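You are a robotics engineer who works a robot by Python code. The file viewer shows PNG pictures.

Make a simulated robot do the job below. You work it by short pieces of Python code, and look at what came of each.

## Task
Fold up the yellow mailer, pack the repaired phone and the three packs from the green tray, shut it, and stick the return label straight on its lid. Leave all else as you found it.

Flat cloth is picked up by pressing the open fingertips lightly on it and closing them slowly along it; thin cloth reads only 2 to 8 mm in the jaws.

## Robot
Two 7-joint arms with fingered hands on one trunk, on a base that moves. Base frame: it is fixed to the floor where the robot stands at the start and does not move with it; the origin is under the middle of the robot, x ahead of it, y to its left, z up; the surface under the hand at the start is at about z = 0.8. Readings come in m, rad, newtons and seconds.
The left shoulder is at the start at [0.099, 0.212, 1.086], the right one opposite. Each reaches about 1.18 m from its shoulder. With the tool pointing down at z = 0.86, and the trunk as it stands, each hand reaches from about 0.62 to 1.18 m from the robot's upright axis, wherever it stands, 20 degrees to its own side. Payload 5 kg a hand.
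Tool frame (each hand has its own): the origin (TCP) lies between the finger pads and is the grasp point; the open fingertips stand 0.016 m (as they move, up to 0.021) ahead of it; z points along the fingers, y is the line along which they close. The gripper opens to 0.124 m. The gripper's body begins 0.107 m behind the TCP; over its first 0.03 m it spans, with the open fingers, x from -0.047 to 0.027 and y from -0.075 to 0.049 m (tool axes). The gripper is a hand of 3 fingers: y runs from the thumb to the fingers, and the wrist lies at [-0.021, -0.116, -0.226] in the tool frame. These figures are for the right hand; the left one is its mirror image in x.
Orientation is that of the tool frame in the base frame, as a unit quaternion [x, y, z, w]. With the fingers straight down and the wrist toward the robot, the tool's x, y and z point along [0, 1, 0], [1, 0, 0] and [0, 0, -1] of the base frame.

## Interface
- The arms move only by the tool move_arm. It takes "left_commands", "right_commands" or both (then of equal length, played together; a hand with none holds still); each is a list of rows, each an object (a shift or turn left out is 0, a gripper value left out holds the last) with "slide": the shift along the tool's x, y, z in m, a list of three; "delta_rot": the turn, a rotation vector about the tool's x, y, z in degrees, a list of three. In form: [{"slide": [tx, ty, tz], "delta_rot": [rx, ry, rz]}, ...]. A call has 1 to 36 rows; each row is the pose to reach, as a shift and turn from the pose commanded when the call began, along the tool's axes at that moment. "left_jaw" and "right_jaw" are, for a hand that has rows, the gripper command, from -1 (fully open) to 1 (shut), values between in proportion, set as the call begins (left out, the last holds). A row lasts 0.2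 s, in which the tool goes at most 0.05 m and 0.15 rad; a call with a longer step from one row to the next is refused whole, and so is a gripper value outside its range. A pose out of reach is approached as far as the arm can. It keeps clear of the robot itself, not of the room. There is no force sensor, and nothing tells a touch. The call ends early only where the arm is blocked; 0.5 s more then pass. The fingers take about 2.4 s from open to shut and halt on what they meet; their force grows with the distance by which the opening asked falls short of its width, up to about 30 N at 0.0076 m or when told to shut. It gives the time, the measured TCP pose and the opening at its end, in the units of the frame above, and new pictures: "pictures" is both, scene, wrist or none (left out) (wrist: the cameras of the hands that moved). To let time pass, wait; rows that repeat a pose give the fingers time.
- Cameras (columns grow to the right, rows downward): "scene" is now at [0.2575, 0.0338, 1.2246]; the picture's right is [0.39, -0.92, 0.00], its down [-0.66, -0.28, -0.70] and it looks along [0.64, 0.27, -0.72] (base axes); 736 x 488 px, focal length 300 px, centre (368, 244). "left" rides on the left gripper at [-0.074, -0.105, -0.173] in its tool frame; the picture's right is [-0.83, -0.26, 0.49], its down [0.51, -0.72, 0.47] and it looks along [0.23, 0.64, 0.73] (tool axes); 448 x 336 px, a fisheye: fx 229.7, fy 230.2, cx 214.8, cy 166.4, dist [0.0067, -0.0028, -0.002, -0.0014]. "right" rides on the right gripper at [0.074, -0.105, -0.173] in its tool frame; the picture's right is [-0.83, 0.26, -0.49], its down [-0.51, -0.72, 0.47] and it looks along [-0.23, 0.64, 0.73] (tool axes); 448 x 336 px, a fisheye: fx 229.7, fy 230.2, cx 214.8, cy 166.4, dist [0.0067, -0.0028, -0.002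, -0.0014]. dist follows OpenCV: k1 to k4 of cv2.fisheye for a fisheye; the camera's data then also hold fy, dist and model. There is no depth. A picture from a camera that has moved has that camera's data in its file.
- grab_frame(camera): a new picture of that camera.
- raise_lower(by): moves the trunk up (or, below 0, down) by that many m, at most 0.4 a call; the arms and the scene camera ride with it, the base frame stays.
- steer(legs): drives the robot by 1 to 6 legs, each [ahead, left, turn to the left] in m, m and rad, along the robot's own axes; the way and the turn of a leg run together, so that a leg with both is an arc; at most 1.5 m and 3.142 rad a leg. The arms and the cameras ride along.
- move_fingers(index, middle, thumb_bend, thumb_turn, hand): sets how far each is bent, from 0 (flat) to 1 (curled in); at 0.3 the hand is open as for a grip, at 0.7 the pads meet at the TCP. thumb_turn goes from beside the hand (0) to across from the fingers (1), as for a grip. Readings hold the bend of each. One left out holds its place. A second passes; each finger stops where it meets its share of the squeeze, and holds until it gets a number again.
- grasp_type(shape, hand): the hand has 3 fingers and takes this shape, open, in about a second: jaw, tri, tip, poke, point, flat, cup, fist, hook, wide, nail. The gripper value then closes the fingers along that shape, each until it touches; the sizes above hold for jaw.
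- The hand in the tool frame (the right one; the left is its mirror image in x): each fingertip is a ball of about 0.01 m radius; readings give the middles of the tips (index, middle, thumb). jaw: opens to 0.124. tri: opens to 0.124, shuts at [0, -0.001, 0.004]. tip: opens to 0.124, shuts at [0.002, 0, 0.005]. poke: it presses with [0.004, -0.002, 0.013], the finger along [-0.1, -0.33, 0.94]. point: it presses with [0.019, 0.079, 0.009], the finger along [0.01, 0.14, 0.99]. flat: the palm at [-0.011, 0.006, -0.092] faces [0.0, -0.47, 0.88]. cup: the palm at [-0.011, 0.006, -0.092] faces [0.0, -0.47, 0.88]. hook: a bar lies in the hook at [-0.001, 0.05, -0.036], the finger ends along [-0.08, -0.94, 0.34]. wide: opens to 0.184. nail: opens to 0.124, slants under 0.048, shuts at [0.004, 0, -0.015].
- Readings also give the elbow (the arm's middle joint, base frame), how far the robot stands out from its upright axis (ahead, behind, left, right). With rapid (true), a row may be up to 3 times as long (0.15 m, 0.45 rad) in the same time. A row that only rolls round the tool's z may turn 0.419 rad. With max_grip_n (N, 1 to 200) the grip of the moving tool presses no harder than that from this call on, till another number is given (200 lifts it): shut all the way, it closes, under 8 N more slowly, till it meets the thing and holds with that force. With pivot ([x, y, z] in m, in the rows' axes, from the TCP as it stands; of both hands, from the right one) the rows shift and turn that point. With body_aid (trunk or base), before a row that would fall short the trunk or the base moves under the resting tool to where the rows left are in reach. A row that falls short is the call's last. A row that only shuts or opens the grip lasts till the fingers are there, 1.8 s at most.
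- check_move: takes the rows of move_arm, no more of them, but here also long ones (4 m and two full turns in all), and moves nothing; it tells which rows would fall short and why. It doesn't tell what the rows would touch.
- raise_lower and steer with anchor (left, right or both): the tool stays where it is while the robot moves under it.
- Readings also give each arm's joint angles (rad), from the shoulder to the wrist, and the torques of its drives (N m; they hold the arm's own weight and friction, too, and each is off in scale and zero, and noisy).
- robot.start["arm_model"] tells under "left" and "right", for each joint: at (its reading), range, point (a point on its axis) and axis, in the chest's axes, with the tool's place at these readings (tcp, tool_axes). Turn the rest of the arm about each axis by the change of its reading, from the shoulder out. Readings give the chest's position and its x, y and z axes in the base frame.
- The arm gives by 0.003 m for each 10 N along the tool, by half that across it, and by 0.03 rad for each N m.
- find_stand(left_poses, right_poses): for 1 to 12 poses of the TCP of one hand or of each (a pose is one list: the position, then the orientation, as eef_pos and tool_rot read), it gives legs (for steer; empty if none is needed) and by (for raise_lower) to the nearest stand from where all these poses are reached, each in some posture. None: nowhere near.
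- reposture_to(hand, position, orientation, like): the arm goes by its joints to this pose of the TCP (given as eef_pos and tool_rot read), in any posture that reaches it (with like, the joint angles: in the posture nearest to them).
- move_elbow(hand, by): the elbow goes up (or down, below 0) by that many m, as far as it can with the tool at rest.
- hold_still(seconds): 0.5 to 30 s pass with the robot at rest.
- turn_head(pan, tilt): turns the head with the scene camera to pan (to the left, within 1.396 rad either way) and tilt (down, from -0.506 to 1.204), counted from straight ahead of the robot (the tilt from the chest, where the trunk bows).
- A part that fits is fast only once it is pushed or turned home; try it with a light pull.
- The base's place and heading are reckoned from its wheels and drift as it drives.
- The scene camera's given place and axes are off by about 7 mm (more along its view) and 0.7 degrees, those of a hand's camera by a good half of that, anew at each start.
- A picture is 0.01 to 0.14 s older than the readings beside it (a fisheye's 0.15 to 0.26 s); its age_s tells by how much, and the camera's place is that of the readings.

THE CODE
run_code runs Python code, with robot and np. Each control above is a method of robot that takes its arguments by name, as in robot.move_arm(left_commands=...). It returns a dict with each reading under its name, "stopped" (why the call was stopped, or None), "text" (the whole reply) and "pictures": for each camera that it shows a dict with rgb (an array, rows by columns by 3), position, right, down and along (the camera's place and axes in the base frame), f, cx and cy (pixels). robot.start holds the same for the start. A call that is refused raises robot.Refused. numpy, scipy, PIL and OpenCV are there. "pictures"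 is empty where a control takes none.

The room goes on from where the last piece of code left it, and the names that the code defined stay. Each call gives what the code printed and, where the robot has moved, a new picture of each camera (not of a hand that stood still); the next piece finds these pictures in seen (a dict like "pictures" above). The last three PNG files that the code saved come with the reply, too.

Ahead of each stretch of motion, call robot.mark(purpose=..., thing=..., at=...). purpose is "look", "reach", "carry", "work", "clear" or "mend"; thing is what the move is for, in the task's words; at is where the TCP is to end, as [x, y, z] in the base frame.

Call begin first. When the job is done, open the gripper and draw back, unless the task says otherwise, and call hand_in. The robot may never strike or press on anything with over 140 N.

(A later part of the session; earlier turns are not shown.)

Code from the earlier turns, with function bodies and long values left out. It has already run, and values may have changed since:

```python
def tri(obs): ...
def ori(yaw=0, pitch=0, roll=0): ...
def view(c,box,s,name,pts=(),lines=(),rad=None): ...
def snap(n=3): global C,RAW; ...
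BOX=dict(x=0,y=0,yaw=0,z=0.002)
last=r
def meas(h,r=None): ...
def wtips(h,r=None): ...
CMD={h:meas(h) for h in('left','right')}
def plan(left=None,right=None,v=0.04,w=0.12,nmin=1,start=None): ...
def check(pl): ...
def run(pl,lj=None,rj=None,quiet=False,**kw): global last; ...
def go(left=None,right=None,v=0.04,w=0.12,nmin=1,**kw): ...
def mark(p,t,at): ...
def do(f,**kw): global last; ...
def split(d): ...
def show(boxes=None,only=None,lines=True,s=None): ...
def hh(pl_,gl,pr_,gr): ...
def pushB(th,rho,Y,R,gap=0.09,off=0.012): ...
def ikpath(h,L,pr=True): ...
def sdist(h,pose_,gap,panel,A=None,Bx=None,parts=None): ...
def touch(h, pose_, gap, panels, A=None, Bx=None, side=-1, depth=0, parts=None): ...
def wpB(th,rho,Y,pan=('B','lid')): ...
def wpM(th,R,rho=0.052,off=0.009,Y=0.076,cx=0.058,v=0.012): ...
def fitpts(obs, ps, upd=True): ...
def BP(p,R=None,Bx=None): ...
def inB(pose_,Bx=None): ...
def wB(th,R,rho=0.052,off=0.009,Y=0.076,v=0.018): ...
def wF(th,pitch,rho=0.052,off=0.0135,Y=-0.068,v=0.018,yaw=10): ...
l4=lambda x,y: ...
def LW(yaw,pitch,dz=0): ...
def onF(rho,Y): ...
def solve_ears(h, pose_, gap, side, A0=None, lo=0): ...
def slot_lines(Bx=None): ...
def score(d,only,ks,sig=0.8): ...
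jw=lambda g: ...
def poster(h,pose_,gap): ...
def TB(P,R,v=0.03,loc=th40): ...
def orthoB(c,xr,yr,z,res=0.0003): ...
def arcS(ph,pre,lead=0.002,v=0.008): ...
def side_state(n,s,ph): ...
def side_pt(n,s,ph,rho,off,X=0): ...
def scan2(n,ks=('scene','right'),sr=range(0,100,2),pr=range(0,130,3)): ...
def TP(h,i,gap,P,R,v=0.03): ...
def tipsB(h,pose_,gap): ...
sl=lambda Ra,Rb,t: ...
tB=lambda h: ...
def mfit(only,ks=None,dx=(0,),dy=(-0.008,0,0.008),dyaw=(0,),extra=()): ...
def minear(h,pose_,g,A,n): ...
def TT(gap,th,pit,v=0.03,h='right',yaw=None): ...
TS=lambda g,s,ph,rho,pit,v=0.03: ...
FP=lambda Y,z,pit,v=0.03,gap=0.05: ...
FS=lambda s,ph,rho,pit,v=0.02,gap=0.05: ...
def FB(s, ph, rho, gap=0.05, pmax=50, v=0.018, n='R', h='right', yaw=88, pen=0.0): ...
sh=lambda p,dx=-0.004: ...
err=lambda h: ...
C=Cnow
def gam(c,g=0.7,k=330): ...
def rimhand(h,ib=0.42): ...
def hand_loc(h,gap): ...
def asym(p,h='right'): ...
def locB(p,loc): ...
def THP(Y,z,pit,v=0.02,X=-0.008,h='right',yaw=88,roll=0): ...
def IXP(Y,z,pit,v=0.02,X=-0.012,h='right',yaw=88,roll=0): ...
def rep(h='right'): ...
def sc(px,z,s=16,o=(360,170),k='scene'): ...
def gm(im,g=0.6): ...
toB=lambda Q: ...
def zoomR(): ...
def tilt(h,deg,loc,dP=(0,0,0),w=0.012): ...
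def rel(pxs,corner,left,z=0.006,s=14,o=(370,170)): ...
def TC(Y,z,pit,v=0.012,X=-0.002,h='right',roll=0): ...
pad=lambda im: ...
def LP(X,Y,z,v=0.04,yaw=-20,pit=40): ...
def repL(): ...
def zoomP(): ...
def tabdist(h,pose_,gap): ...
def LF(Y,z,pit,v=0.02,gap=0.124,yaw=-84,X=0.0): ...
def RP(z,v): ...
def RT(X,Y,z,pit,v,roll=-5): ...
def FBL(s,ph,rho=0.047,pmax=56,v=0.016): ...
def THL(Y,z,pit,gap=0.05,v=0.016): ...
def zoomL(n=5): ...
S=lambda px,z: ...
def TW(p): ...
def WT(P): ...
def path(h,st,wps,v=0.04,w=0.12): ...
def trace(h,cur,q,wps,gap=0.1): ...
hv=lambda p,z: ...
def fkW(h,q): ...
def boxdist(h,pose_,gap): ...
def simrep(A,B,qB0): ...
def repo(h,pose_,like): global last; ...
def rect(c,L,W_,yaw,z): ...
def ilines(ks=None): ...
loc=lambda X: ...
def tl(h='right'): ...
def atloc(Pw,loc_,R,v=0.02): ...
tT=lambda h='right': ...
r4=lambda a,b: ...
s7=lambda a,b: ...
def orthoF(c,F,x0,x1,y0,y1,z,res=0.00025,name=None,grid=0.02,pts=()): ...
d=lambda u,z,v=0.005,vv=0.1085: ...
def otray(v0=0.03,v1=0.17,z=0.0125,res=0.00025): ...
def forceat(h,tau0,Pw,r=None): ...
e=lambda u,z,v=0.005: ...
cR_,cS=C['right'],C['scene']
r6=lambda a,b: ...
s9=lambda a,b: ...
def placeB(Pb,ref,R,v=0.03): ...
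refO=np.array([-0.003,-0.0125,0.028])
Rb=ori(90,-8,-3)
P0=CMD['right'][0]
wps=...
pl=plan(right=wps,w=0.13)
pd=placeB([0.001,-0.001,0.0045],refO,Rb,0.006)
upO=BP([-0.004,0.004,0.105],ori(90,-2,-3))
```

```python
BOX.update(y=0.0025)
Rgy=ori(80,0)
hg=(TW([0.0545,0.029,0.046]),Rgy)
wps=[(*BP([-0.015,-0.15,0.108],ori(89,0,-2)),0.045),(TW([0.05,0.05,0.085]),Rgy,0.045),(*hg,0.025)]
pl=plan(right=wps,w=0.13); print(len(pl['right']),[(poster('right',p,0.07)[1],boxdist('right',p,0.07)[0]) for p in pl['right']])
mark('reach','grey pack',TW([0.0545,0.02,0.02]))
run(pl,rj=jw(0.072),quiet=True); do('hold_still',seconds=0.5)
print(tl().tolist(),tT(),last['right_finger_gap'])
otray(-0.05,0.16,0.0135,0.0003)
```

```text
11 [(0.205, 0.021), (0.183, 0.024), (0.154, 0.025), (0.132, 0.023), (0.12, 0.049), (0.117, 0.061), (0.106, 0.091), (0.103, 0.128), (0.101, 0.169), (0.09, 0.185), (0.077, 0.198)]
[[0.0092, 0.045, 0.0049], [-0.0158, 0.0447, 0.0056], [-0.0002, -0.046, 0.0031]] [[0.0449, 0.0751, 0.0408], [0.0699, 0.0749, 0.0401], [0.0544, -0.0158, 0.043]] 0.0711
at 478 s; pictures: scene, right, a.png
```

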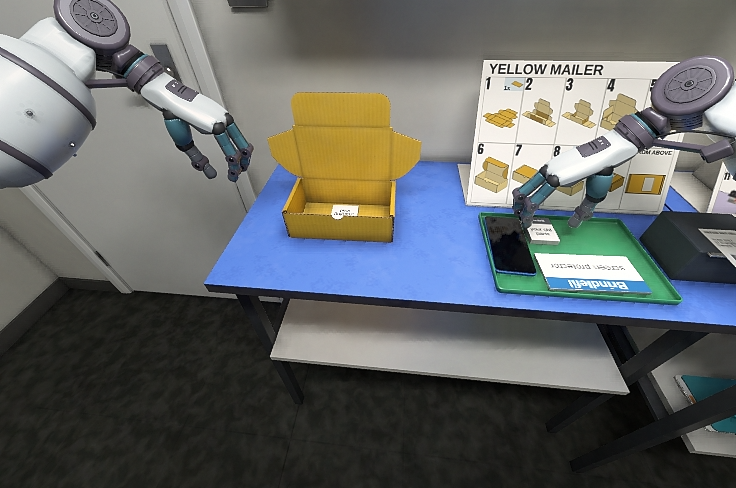

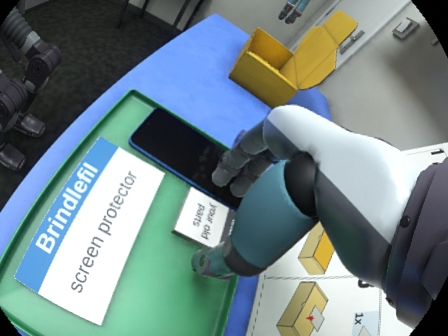

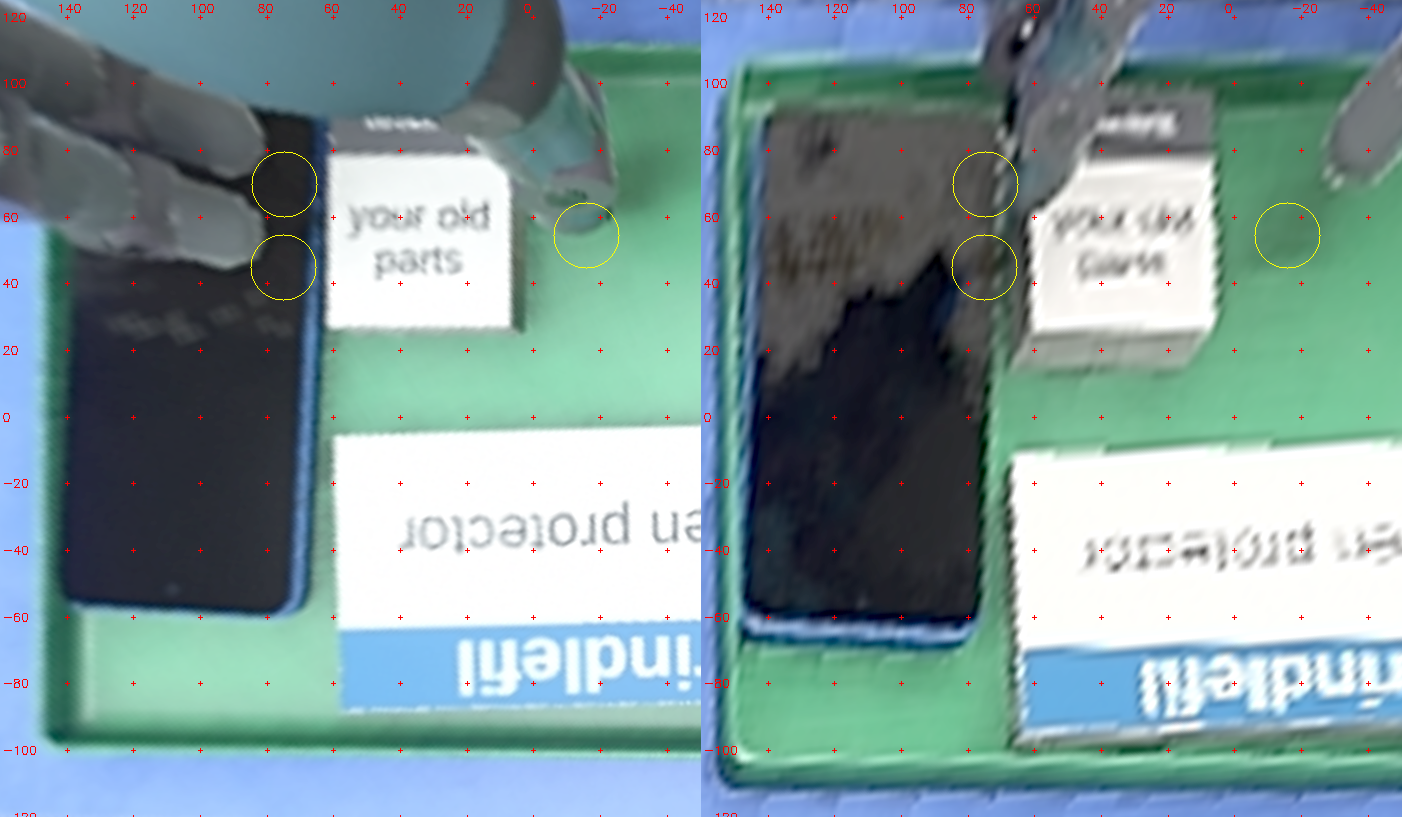

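```python
G=lambda v_,z,s=0.005:(TW([0.056,v_,z]),Rgy,s)
mark('reach','grey pack',G(0.011,0.0195)[0])
go(right=[G(0.028,0.0295,0.008),G(0.018,0.0262,0.004),G(0.011,0.0200,0.004)],quiet=True); print(tT(),(err('right')*1000).round(1))
go(right=[G(0.012,0.0195)],rj=1,max_grip_n=12,nmin=4,quiet=True); print(tT(),last['right_finger_gap'],(err('right')*1000).round(1))
mark('carry','grey pack',BP([0,0,0.03])[0])
go(right=[G(0.012,0.03,0.006),G(0.012,0.055,0.015)],quiet=True); print(tT(),last['right_finger_gap'],tl().tolist())
snap(6); cR_,cS=C['right'],C['scene']; P,R=meas('right')
view(cR_,(150,165,260,285),10,'a.png',pts=wtips('right')); view(cS,(515,185,605,255),14,'b.png',pts=wtips('right'))
```

```text
[[0.0465, 0.0578, 0.0153], [0.0705, 0.0588, 0.015], [0.0553, -0.0346, 0.017]] [0.  1.9 0.4]
[[0.048, 0.0424, 0.0152], [0.0733, 0.044, 0.0154], [0.0577, -0.0263, 0.0158]] 0.0463 [ 1.3 -0.2  0.7]
[[0.0466, 0.0431, 0.0505], [0.0719, 0.0446, 0.0507], [0.0563, -0.0256, 0.0511]] 0.0462 [[0.0093, 0.0304, 0.0049], [-0.016, 0.0319, 0.0047], [-0.0004, -0.0383, 0.0046]]
at 484 s; pictures: scene, right, a.png, b.png
```

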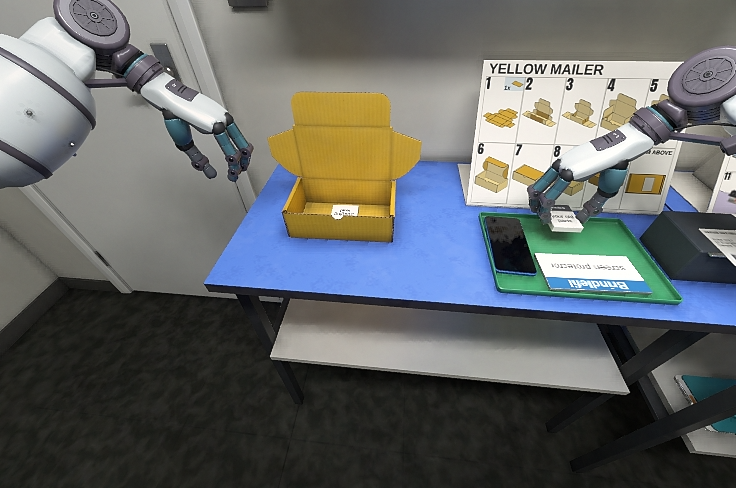

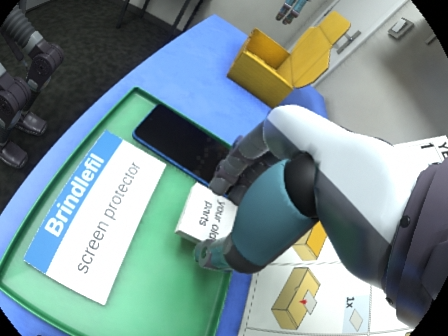

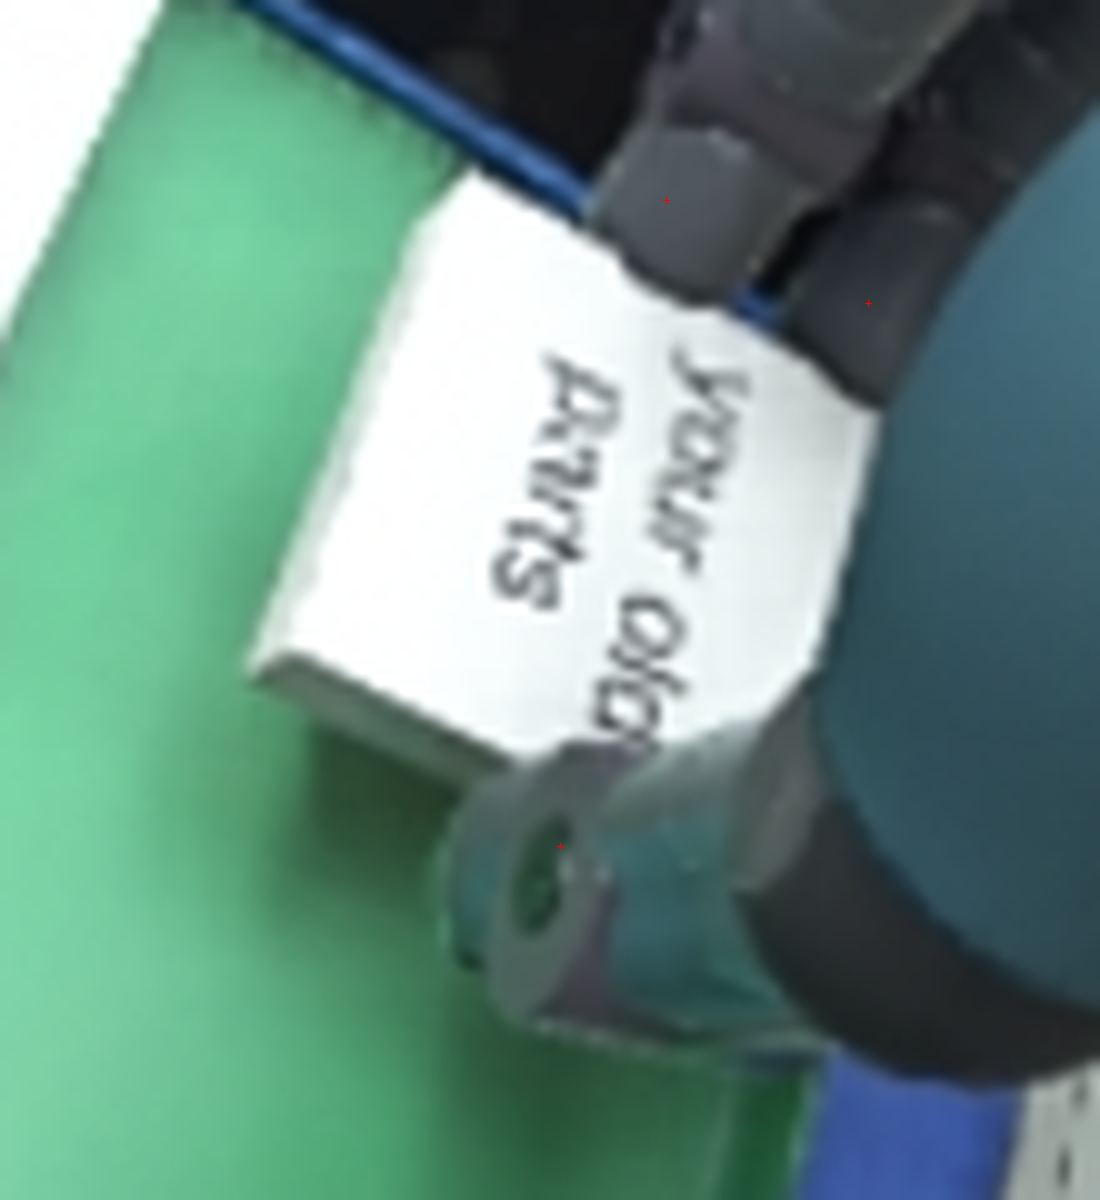

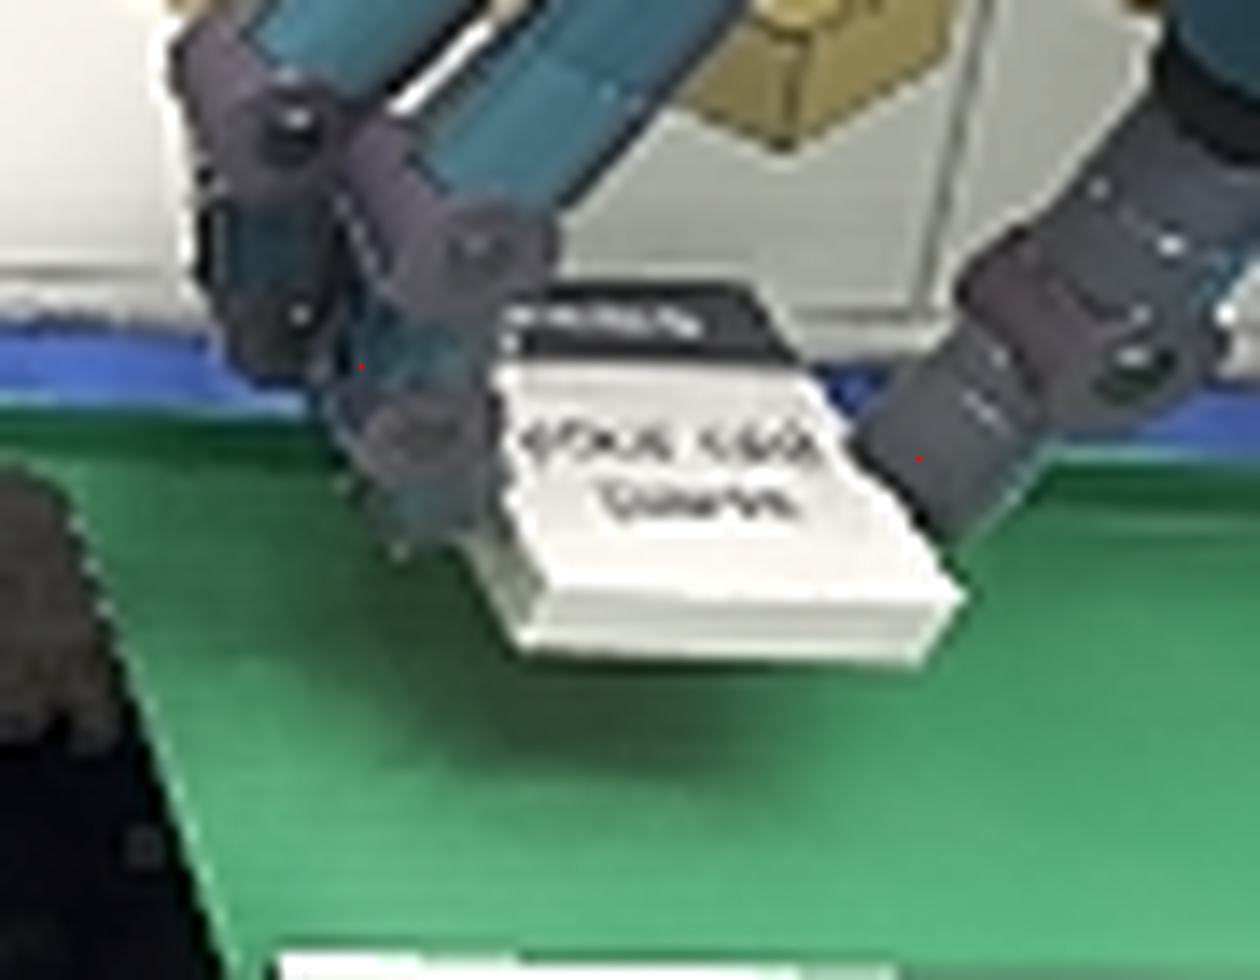

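```python
refG=np.array([-0.004,-0.0035,0.0165]); Rb=ori(90,0,-3)
P0=CMD['right'][0]
wps=[(P0+[-0.01,0.05,0.04],Rgy,0.03),placeB([-0.012,-0.17,0.097],refG,ori(90,0,-2),0.045),placeB([0.0,-0.02,0.092],refG,Rb,0.045),placeB([0.001,0.001,0.07],refG,Rb,0.025),placeB([0.001,0.001,0.03],refG,Rb,0.02),placeB([0.001,0.001,0.0185],refG,Rb,0.006)]
pl=plan(right=wps,w=0.13); print(len(pl['right']),[(poster('right',p,0.05)[1],boxdist('right',p,0.05)[0]) for p in pl['right']])
pd=wps[-1]
mark('carry','grey pack',pd[0])
run(pl,quiet=True); print(tB('right').tolist(),(err('right')*1000).round(1),last['right_finger_gap'])
mark('clear','grey pack',pd[0]+[0,0,0.08])
go(right=[(pd[0]+[0,-0.002,0.0005],pd[1])],rj=jw(0.066),nmin=3,quiet=True); print(tB('right').tolist(),last['right_finger_gap'])
go(right=[(pd[0]+[0,-0.002,0.02],pd[1],0.015),(*BP([-0.004,-0.005,0.105],Rb),0.03)],quiet=True)
snap(4); show(only=['base','B','F','sR','sL'],boxes={'scene':(260,130,440,260),'left':(130,50,300,220),'right':(100,60,340,320)})
```

```text
16 [(0.097, 0.196), (0.113, 0.178), (0.116, 0.144), (0.116, 0.106), (0.123, 0.073), (0.126, 0.055), (0.137, 0.039), (0.157, 0.024), (0.184, 0.027), (0.199, 0.024), (0.212, 0.025), (0.214, 0.021), (0.206, 0.018), (0.199, 0.016), (0.196, 0.015), (0.194, 0.015)]
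[[-0.0133, 0.0353, 0.0304], [0.012, 0.0368, 0.0319], [-0.0034, -0.0334, 0.0311]] [-0.2  0.4  0.9] 0.046
[[-0.0131, 0.0465, 0.0306], [0.0132, 0.046, 0.0319], [-0.0036, -0.0409, 0.0323]] 0.0658
at 490 s; pictures: scene, right, a.png, b.png, c.png
```

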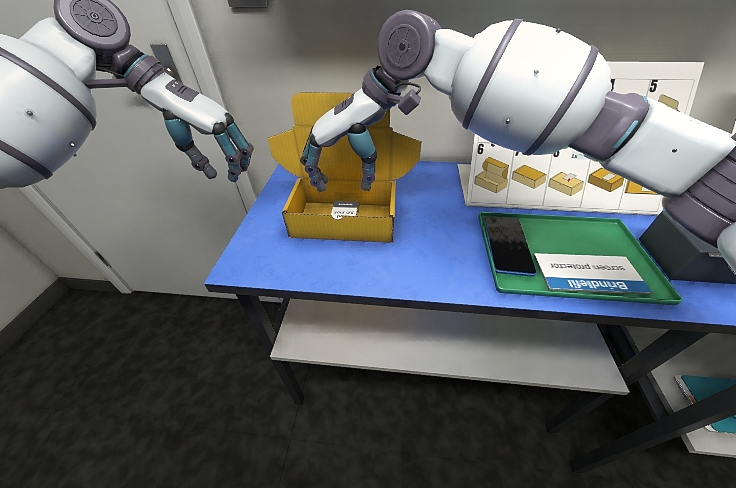

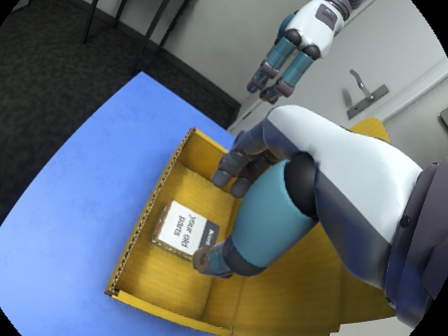

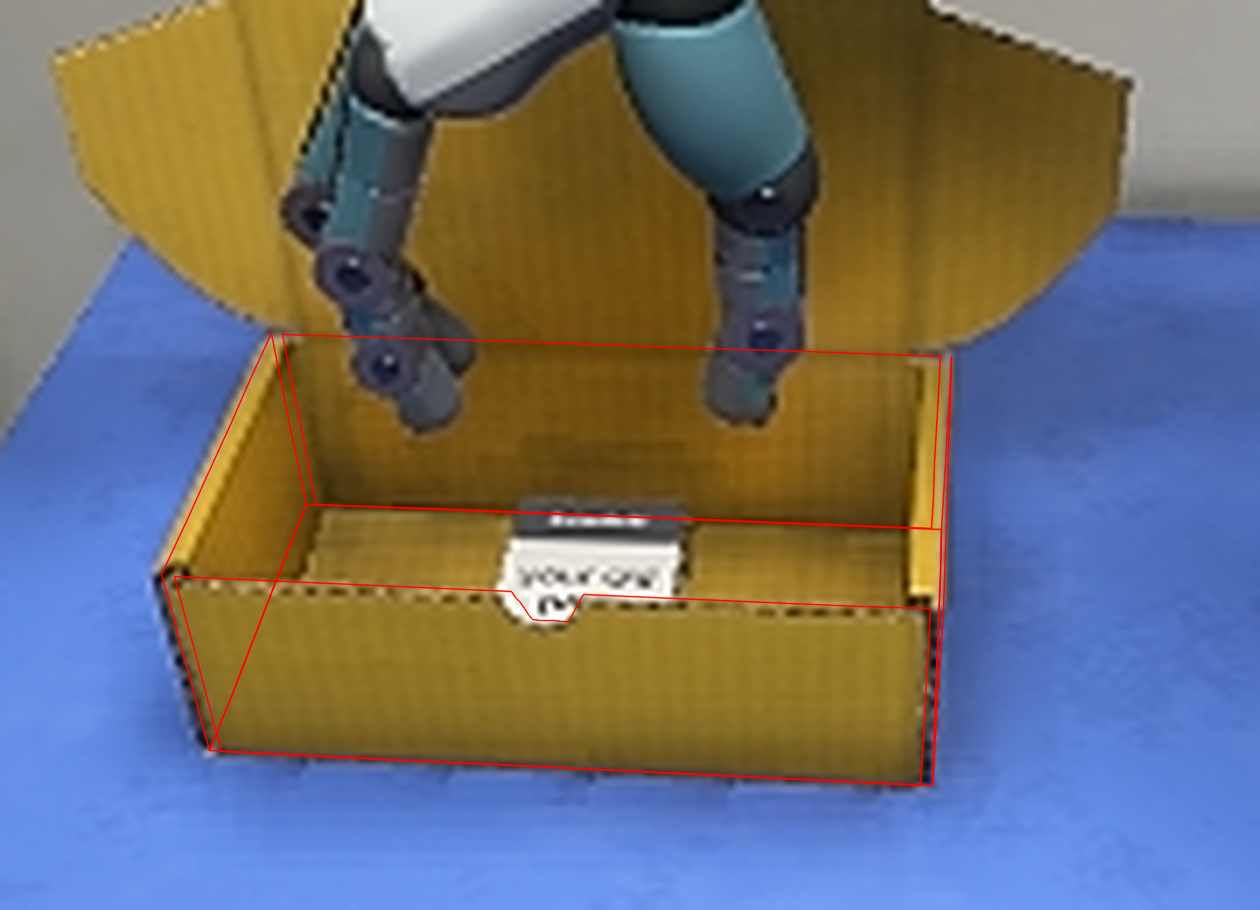

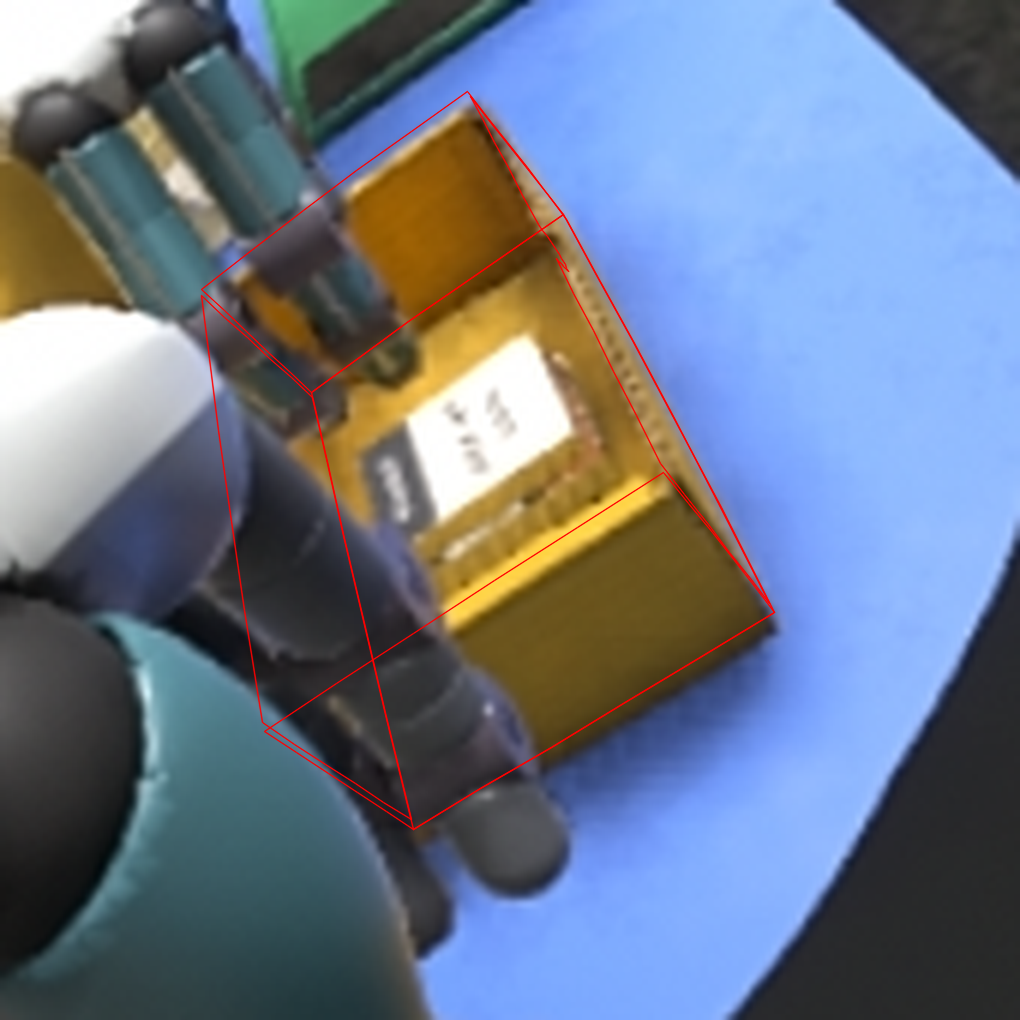

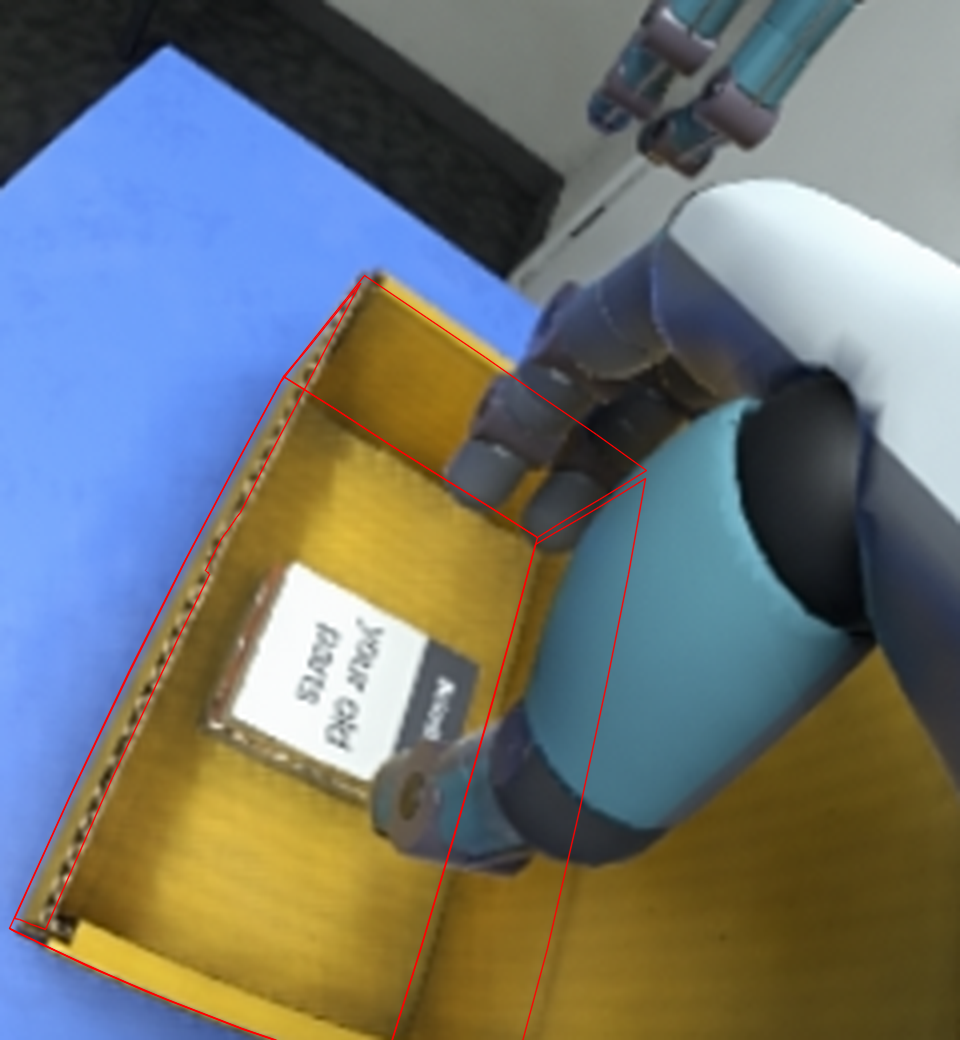

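```python
Rph=ori(78,-4)
FM2=np.array([-0.004,0.066,0.0047])
H=lambda v_,z,s=0.005,R=Rph,u=0.016: atloc(TW([u,v_,z]),FM2,R,s)
wps=[(*BP([-0.02,-0.14,0.11],ori(89,-1,-2)),0.045),(TW([0.012,0.10,0.085]),Rph,0.04),H(0.147,0.038,0.022)]
pl=plan(right=wps,w=0.13); print(len(pl['right']),[(poster('right',p,0.112)[1],boxdist('right',p,0.112)[0]) for p in pl['right']])
mark('reach','repaired phone',H(0.147,0.02)[0])
run(pl,rj=jw(0.112),quiet=True,max_grip_n=200); do('hold_still',seconds=0.5)
print(tl().tolist(),tT(),last['right_finger_gap'])
otray(-0.02,0.17,0.0125,0.0003)
view(C['right'],(130,90,280,240),7,'b.png',pts=wtips('right'))
```

```text
11 [(0.194, 0.02), (0.168, 0.037), (0.147, 0.038), (0.137, 0.017), (0.135, 0.027), (0.139, 0.056), (0.139, 0.091), (0.13, 0.119), (0.13, 0.148), (0.121, 0.157), (0.113, 0.168)]
[[0.0095, 0.0658, 0.0054], [-0.0163, 0.0659, 0.0042], [0.0008, -0.0672, 0.0042]] [[0.0002, 0.1478, 0.039], [0.026, 0.1471, 0.0401], [0.0048, 0.015, 0.0498]] 0.1138
at 493 s; pictures: scene, right, a.png, b.png
```

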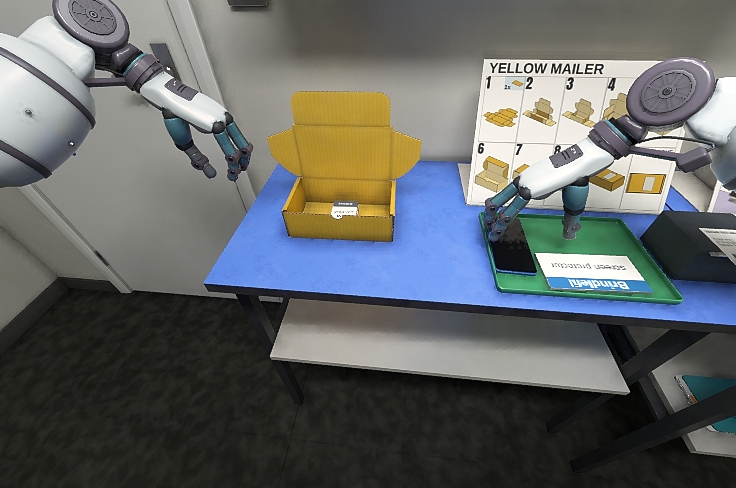

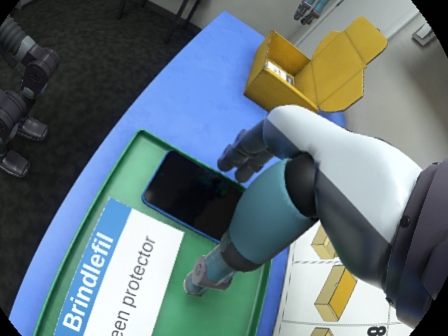

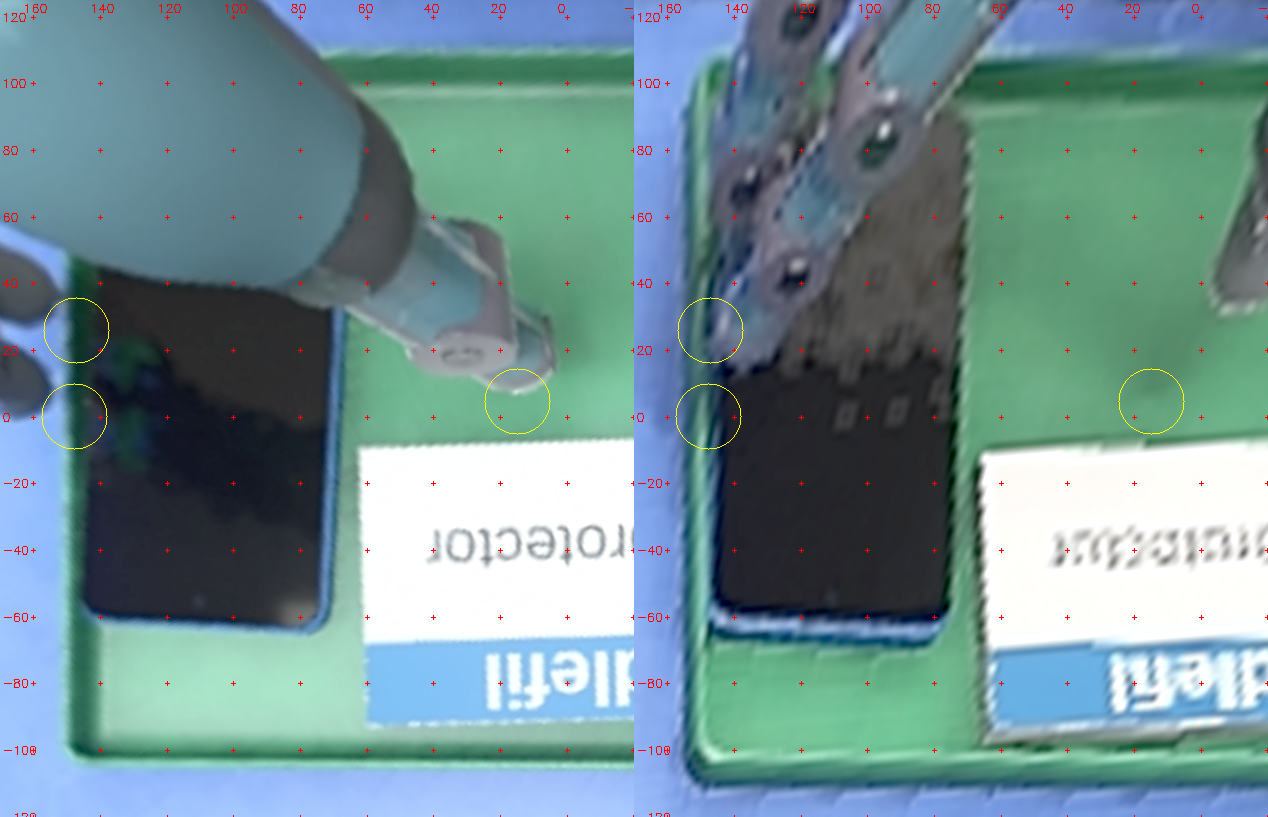

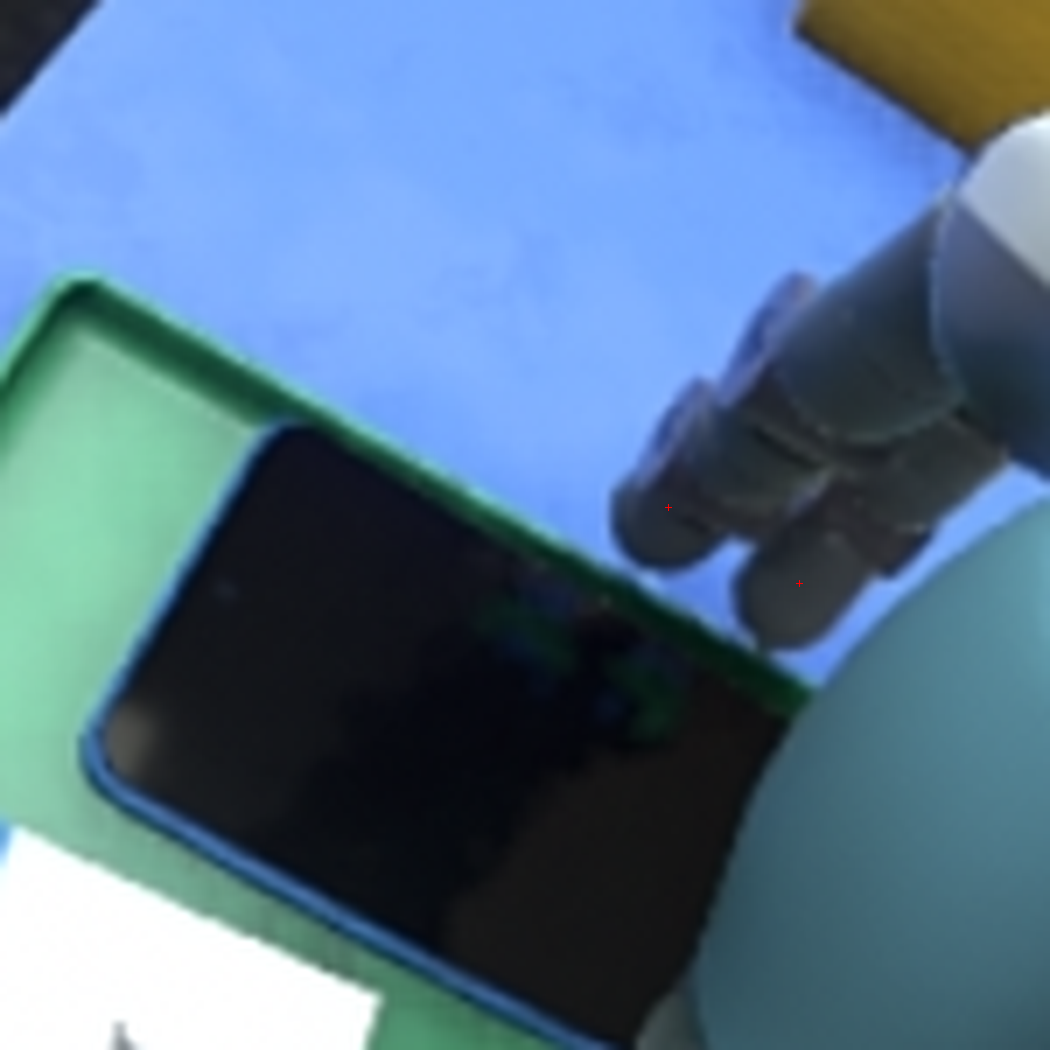

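```python
mark('work','repaired phone (slide it off the left rim)',H(0.126,0.016)[0])
go(right=[H(0.1468,0.026,0.008,u=0.018),H(0.1468,0.0172,0.004,u=0.018)],quiet=True); print(tT(),(err('right')*1000).round(1))
go(right=[H(0.1255,0.0160,0.003,u=0.018)],quiet=True); print(tT(),(err('right')*1000).round(1))
otray(-0.02,0.17,0.0125,0.0003)
view(C['right'],(130,90,280,240),7,'b.png',pts=wtips('right'))
```

```text
[[0.0032, 0.1452, 0.0218], [0.0283, 0.1458, 0.0227], [0.007, 0.0135, 0.0304]] [-2.1 -0.3  4.2]
[[0.0049, 0.1255, 0.0214], [0.0292, 0.1281, 0.0224], [0.0092, -0.0054, 0.0305]] [0.5 1.7 5.7]
at 497 s; pictures: scene, right, a.png, b.png
```

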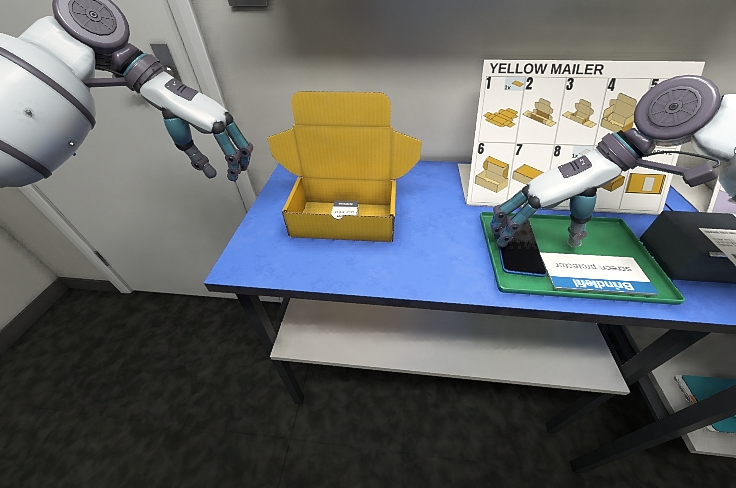

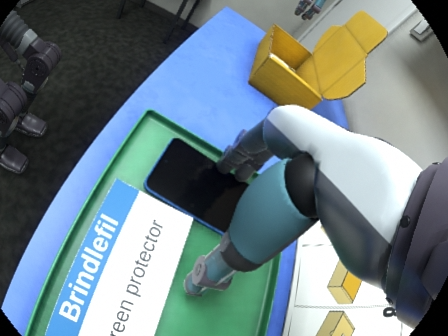

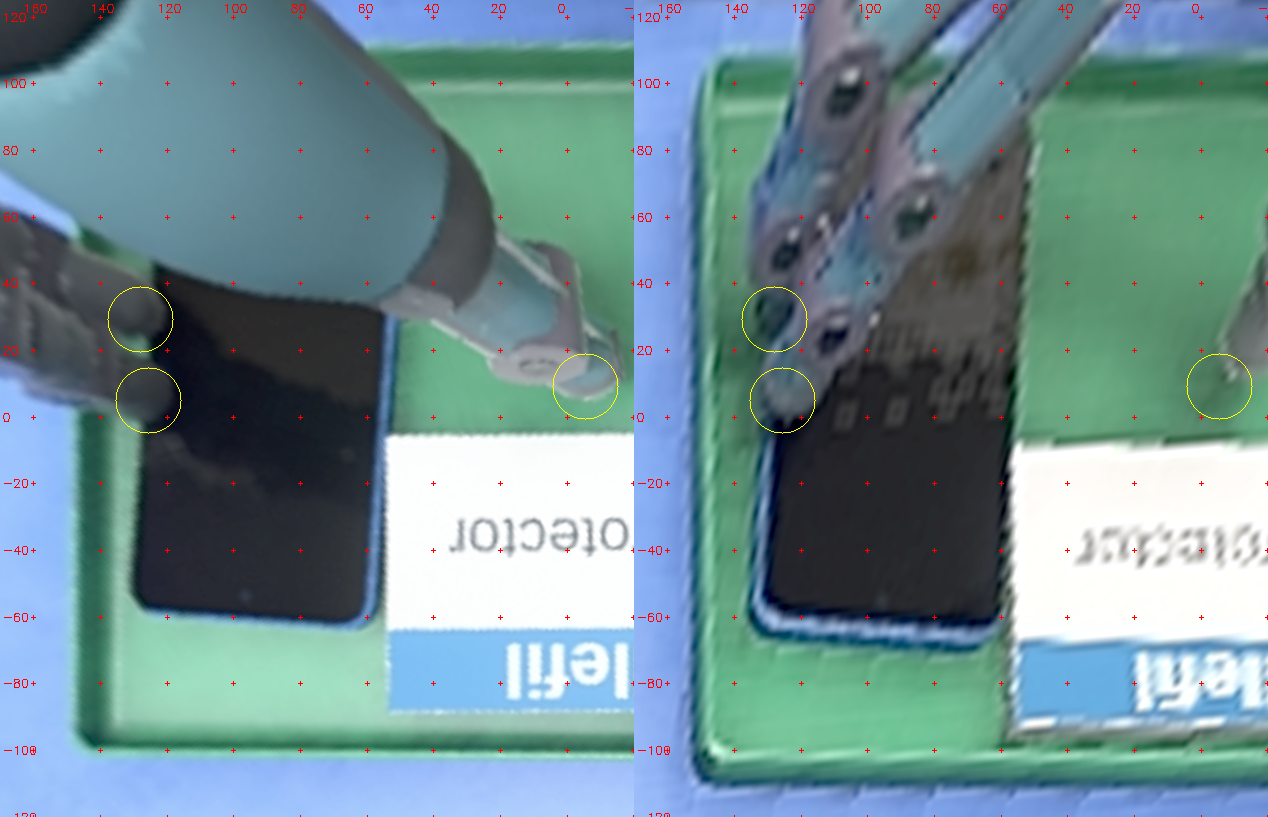

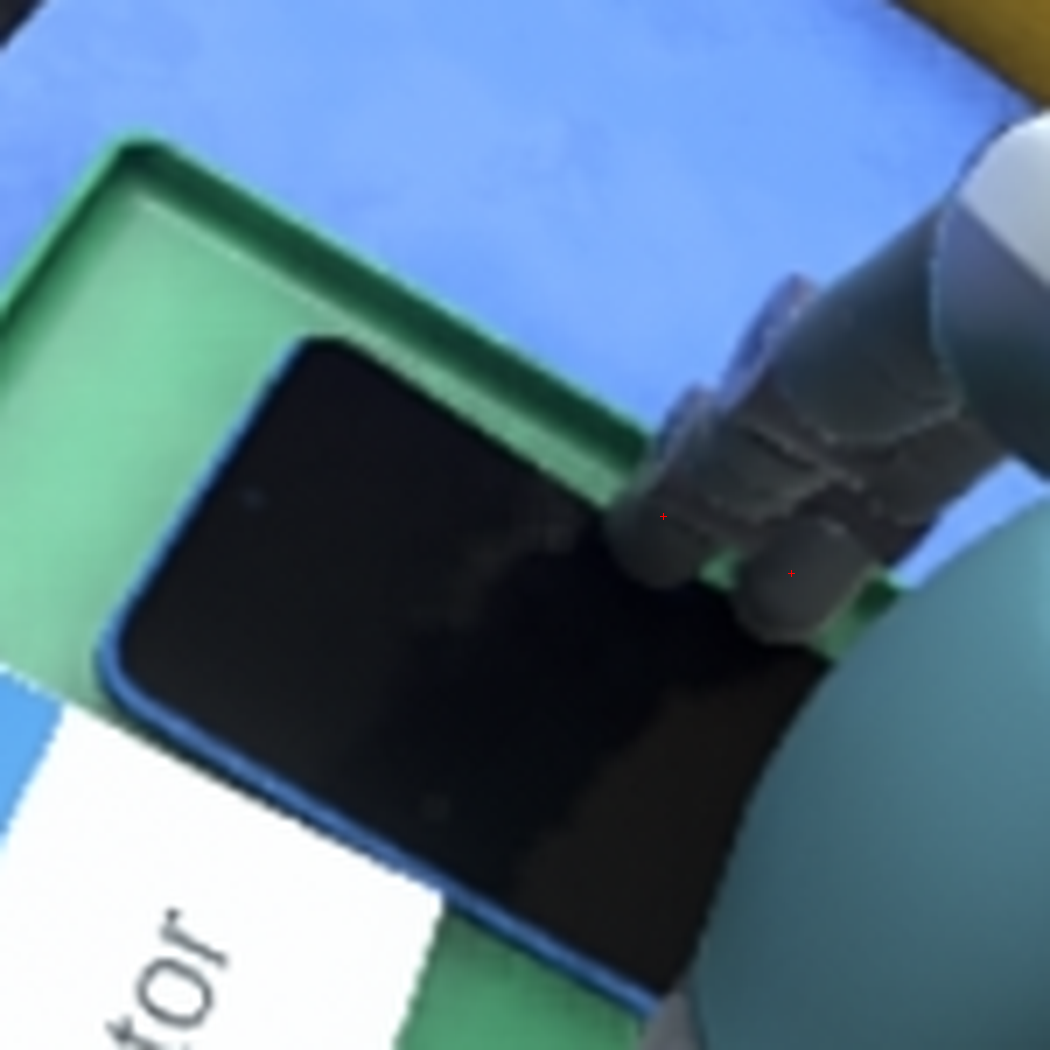

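```python
Rq=ori(75.8,-0.8)
K=lambda v_,z,s=0.005: H(v_,z,s,Rq,0.0235)
mark('reach','repaired phone',K(0.135,0.0095)[0])
go(right=[H(0.127,0.027,0.005,u=0.018),K(0.1348,0.028,0.006)],quiet=True,max_grip_n=15,w=0.05)
do('move_fingers',thumb_bend=0.545,hand='right'); print(tl().tolist(),tT())
go(right=[K(0.1348,0.0095,0.004)],quiet=True); print(tT(),(err('right')*1000).round(1),tl().tolist())
snap(5); view(C['right'],(130,120,280,270),7,'a.png',pts=wtips('right')); view(C['scene'],(475,195,595,290),11,'b.png',pts=wtips('right'))
```

```text
[[0.0095, 0.0659, 0.0055], [-0.0152, 0.0668, 0.0048], [0.0037, -0.0403, 0.0044]] [[0.0105, 0.1341, 0.0281], [0.0352, 0.1333, 0.0288], [0.0089, 0.0278, 0.0305]]
[[0.0094, 0.1366, 0.0135], [0.0342, 0.1352, 0.0149], [0.0067, 0.0347, 0.0168]] [-0.7  1.1  4.5] [[0.0095, 0.0659, 0.0055], [-0.0153, 0.0663, 0.0042], [0.0047, -0.036, 0.0031]]
at 500 s; pictures: scene, right, a.png, b.png
```

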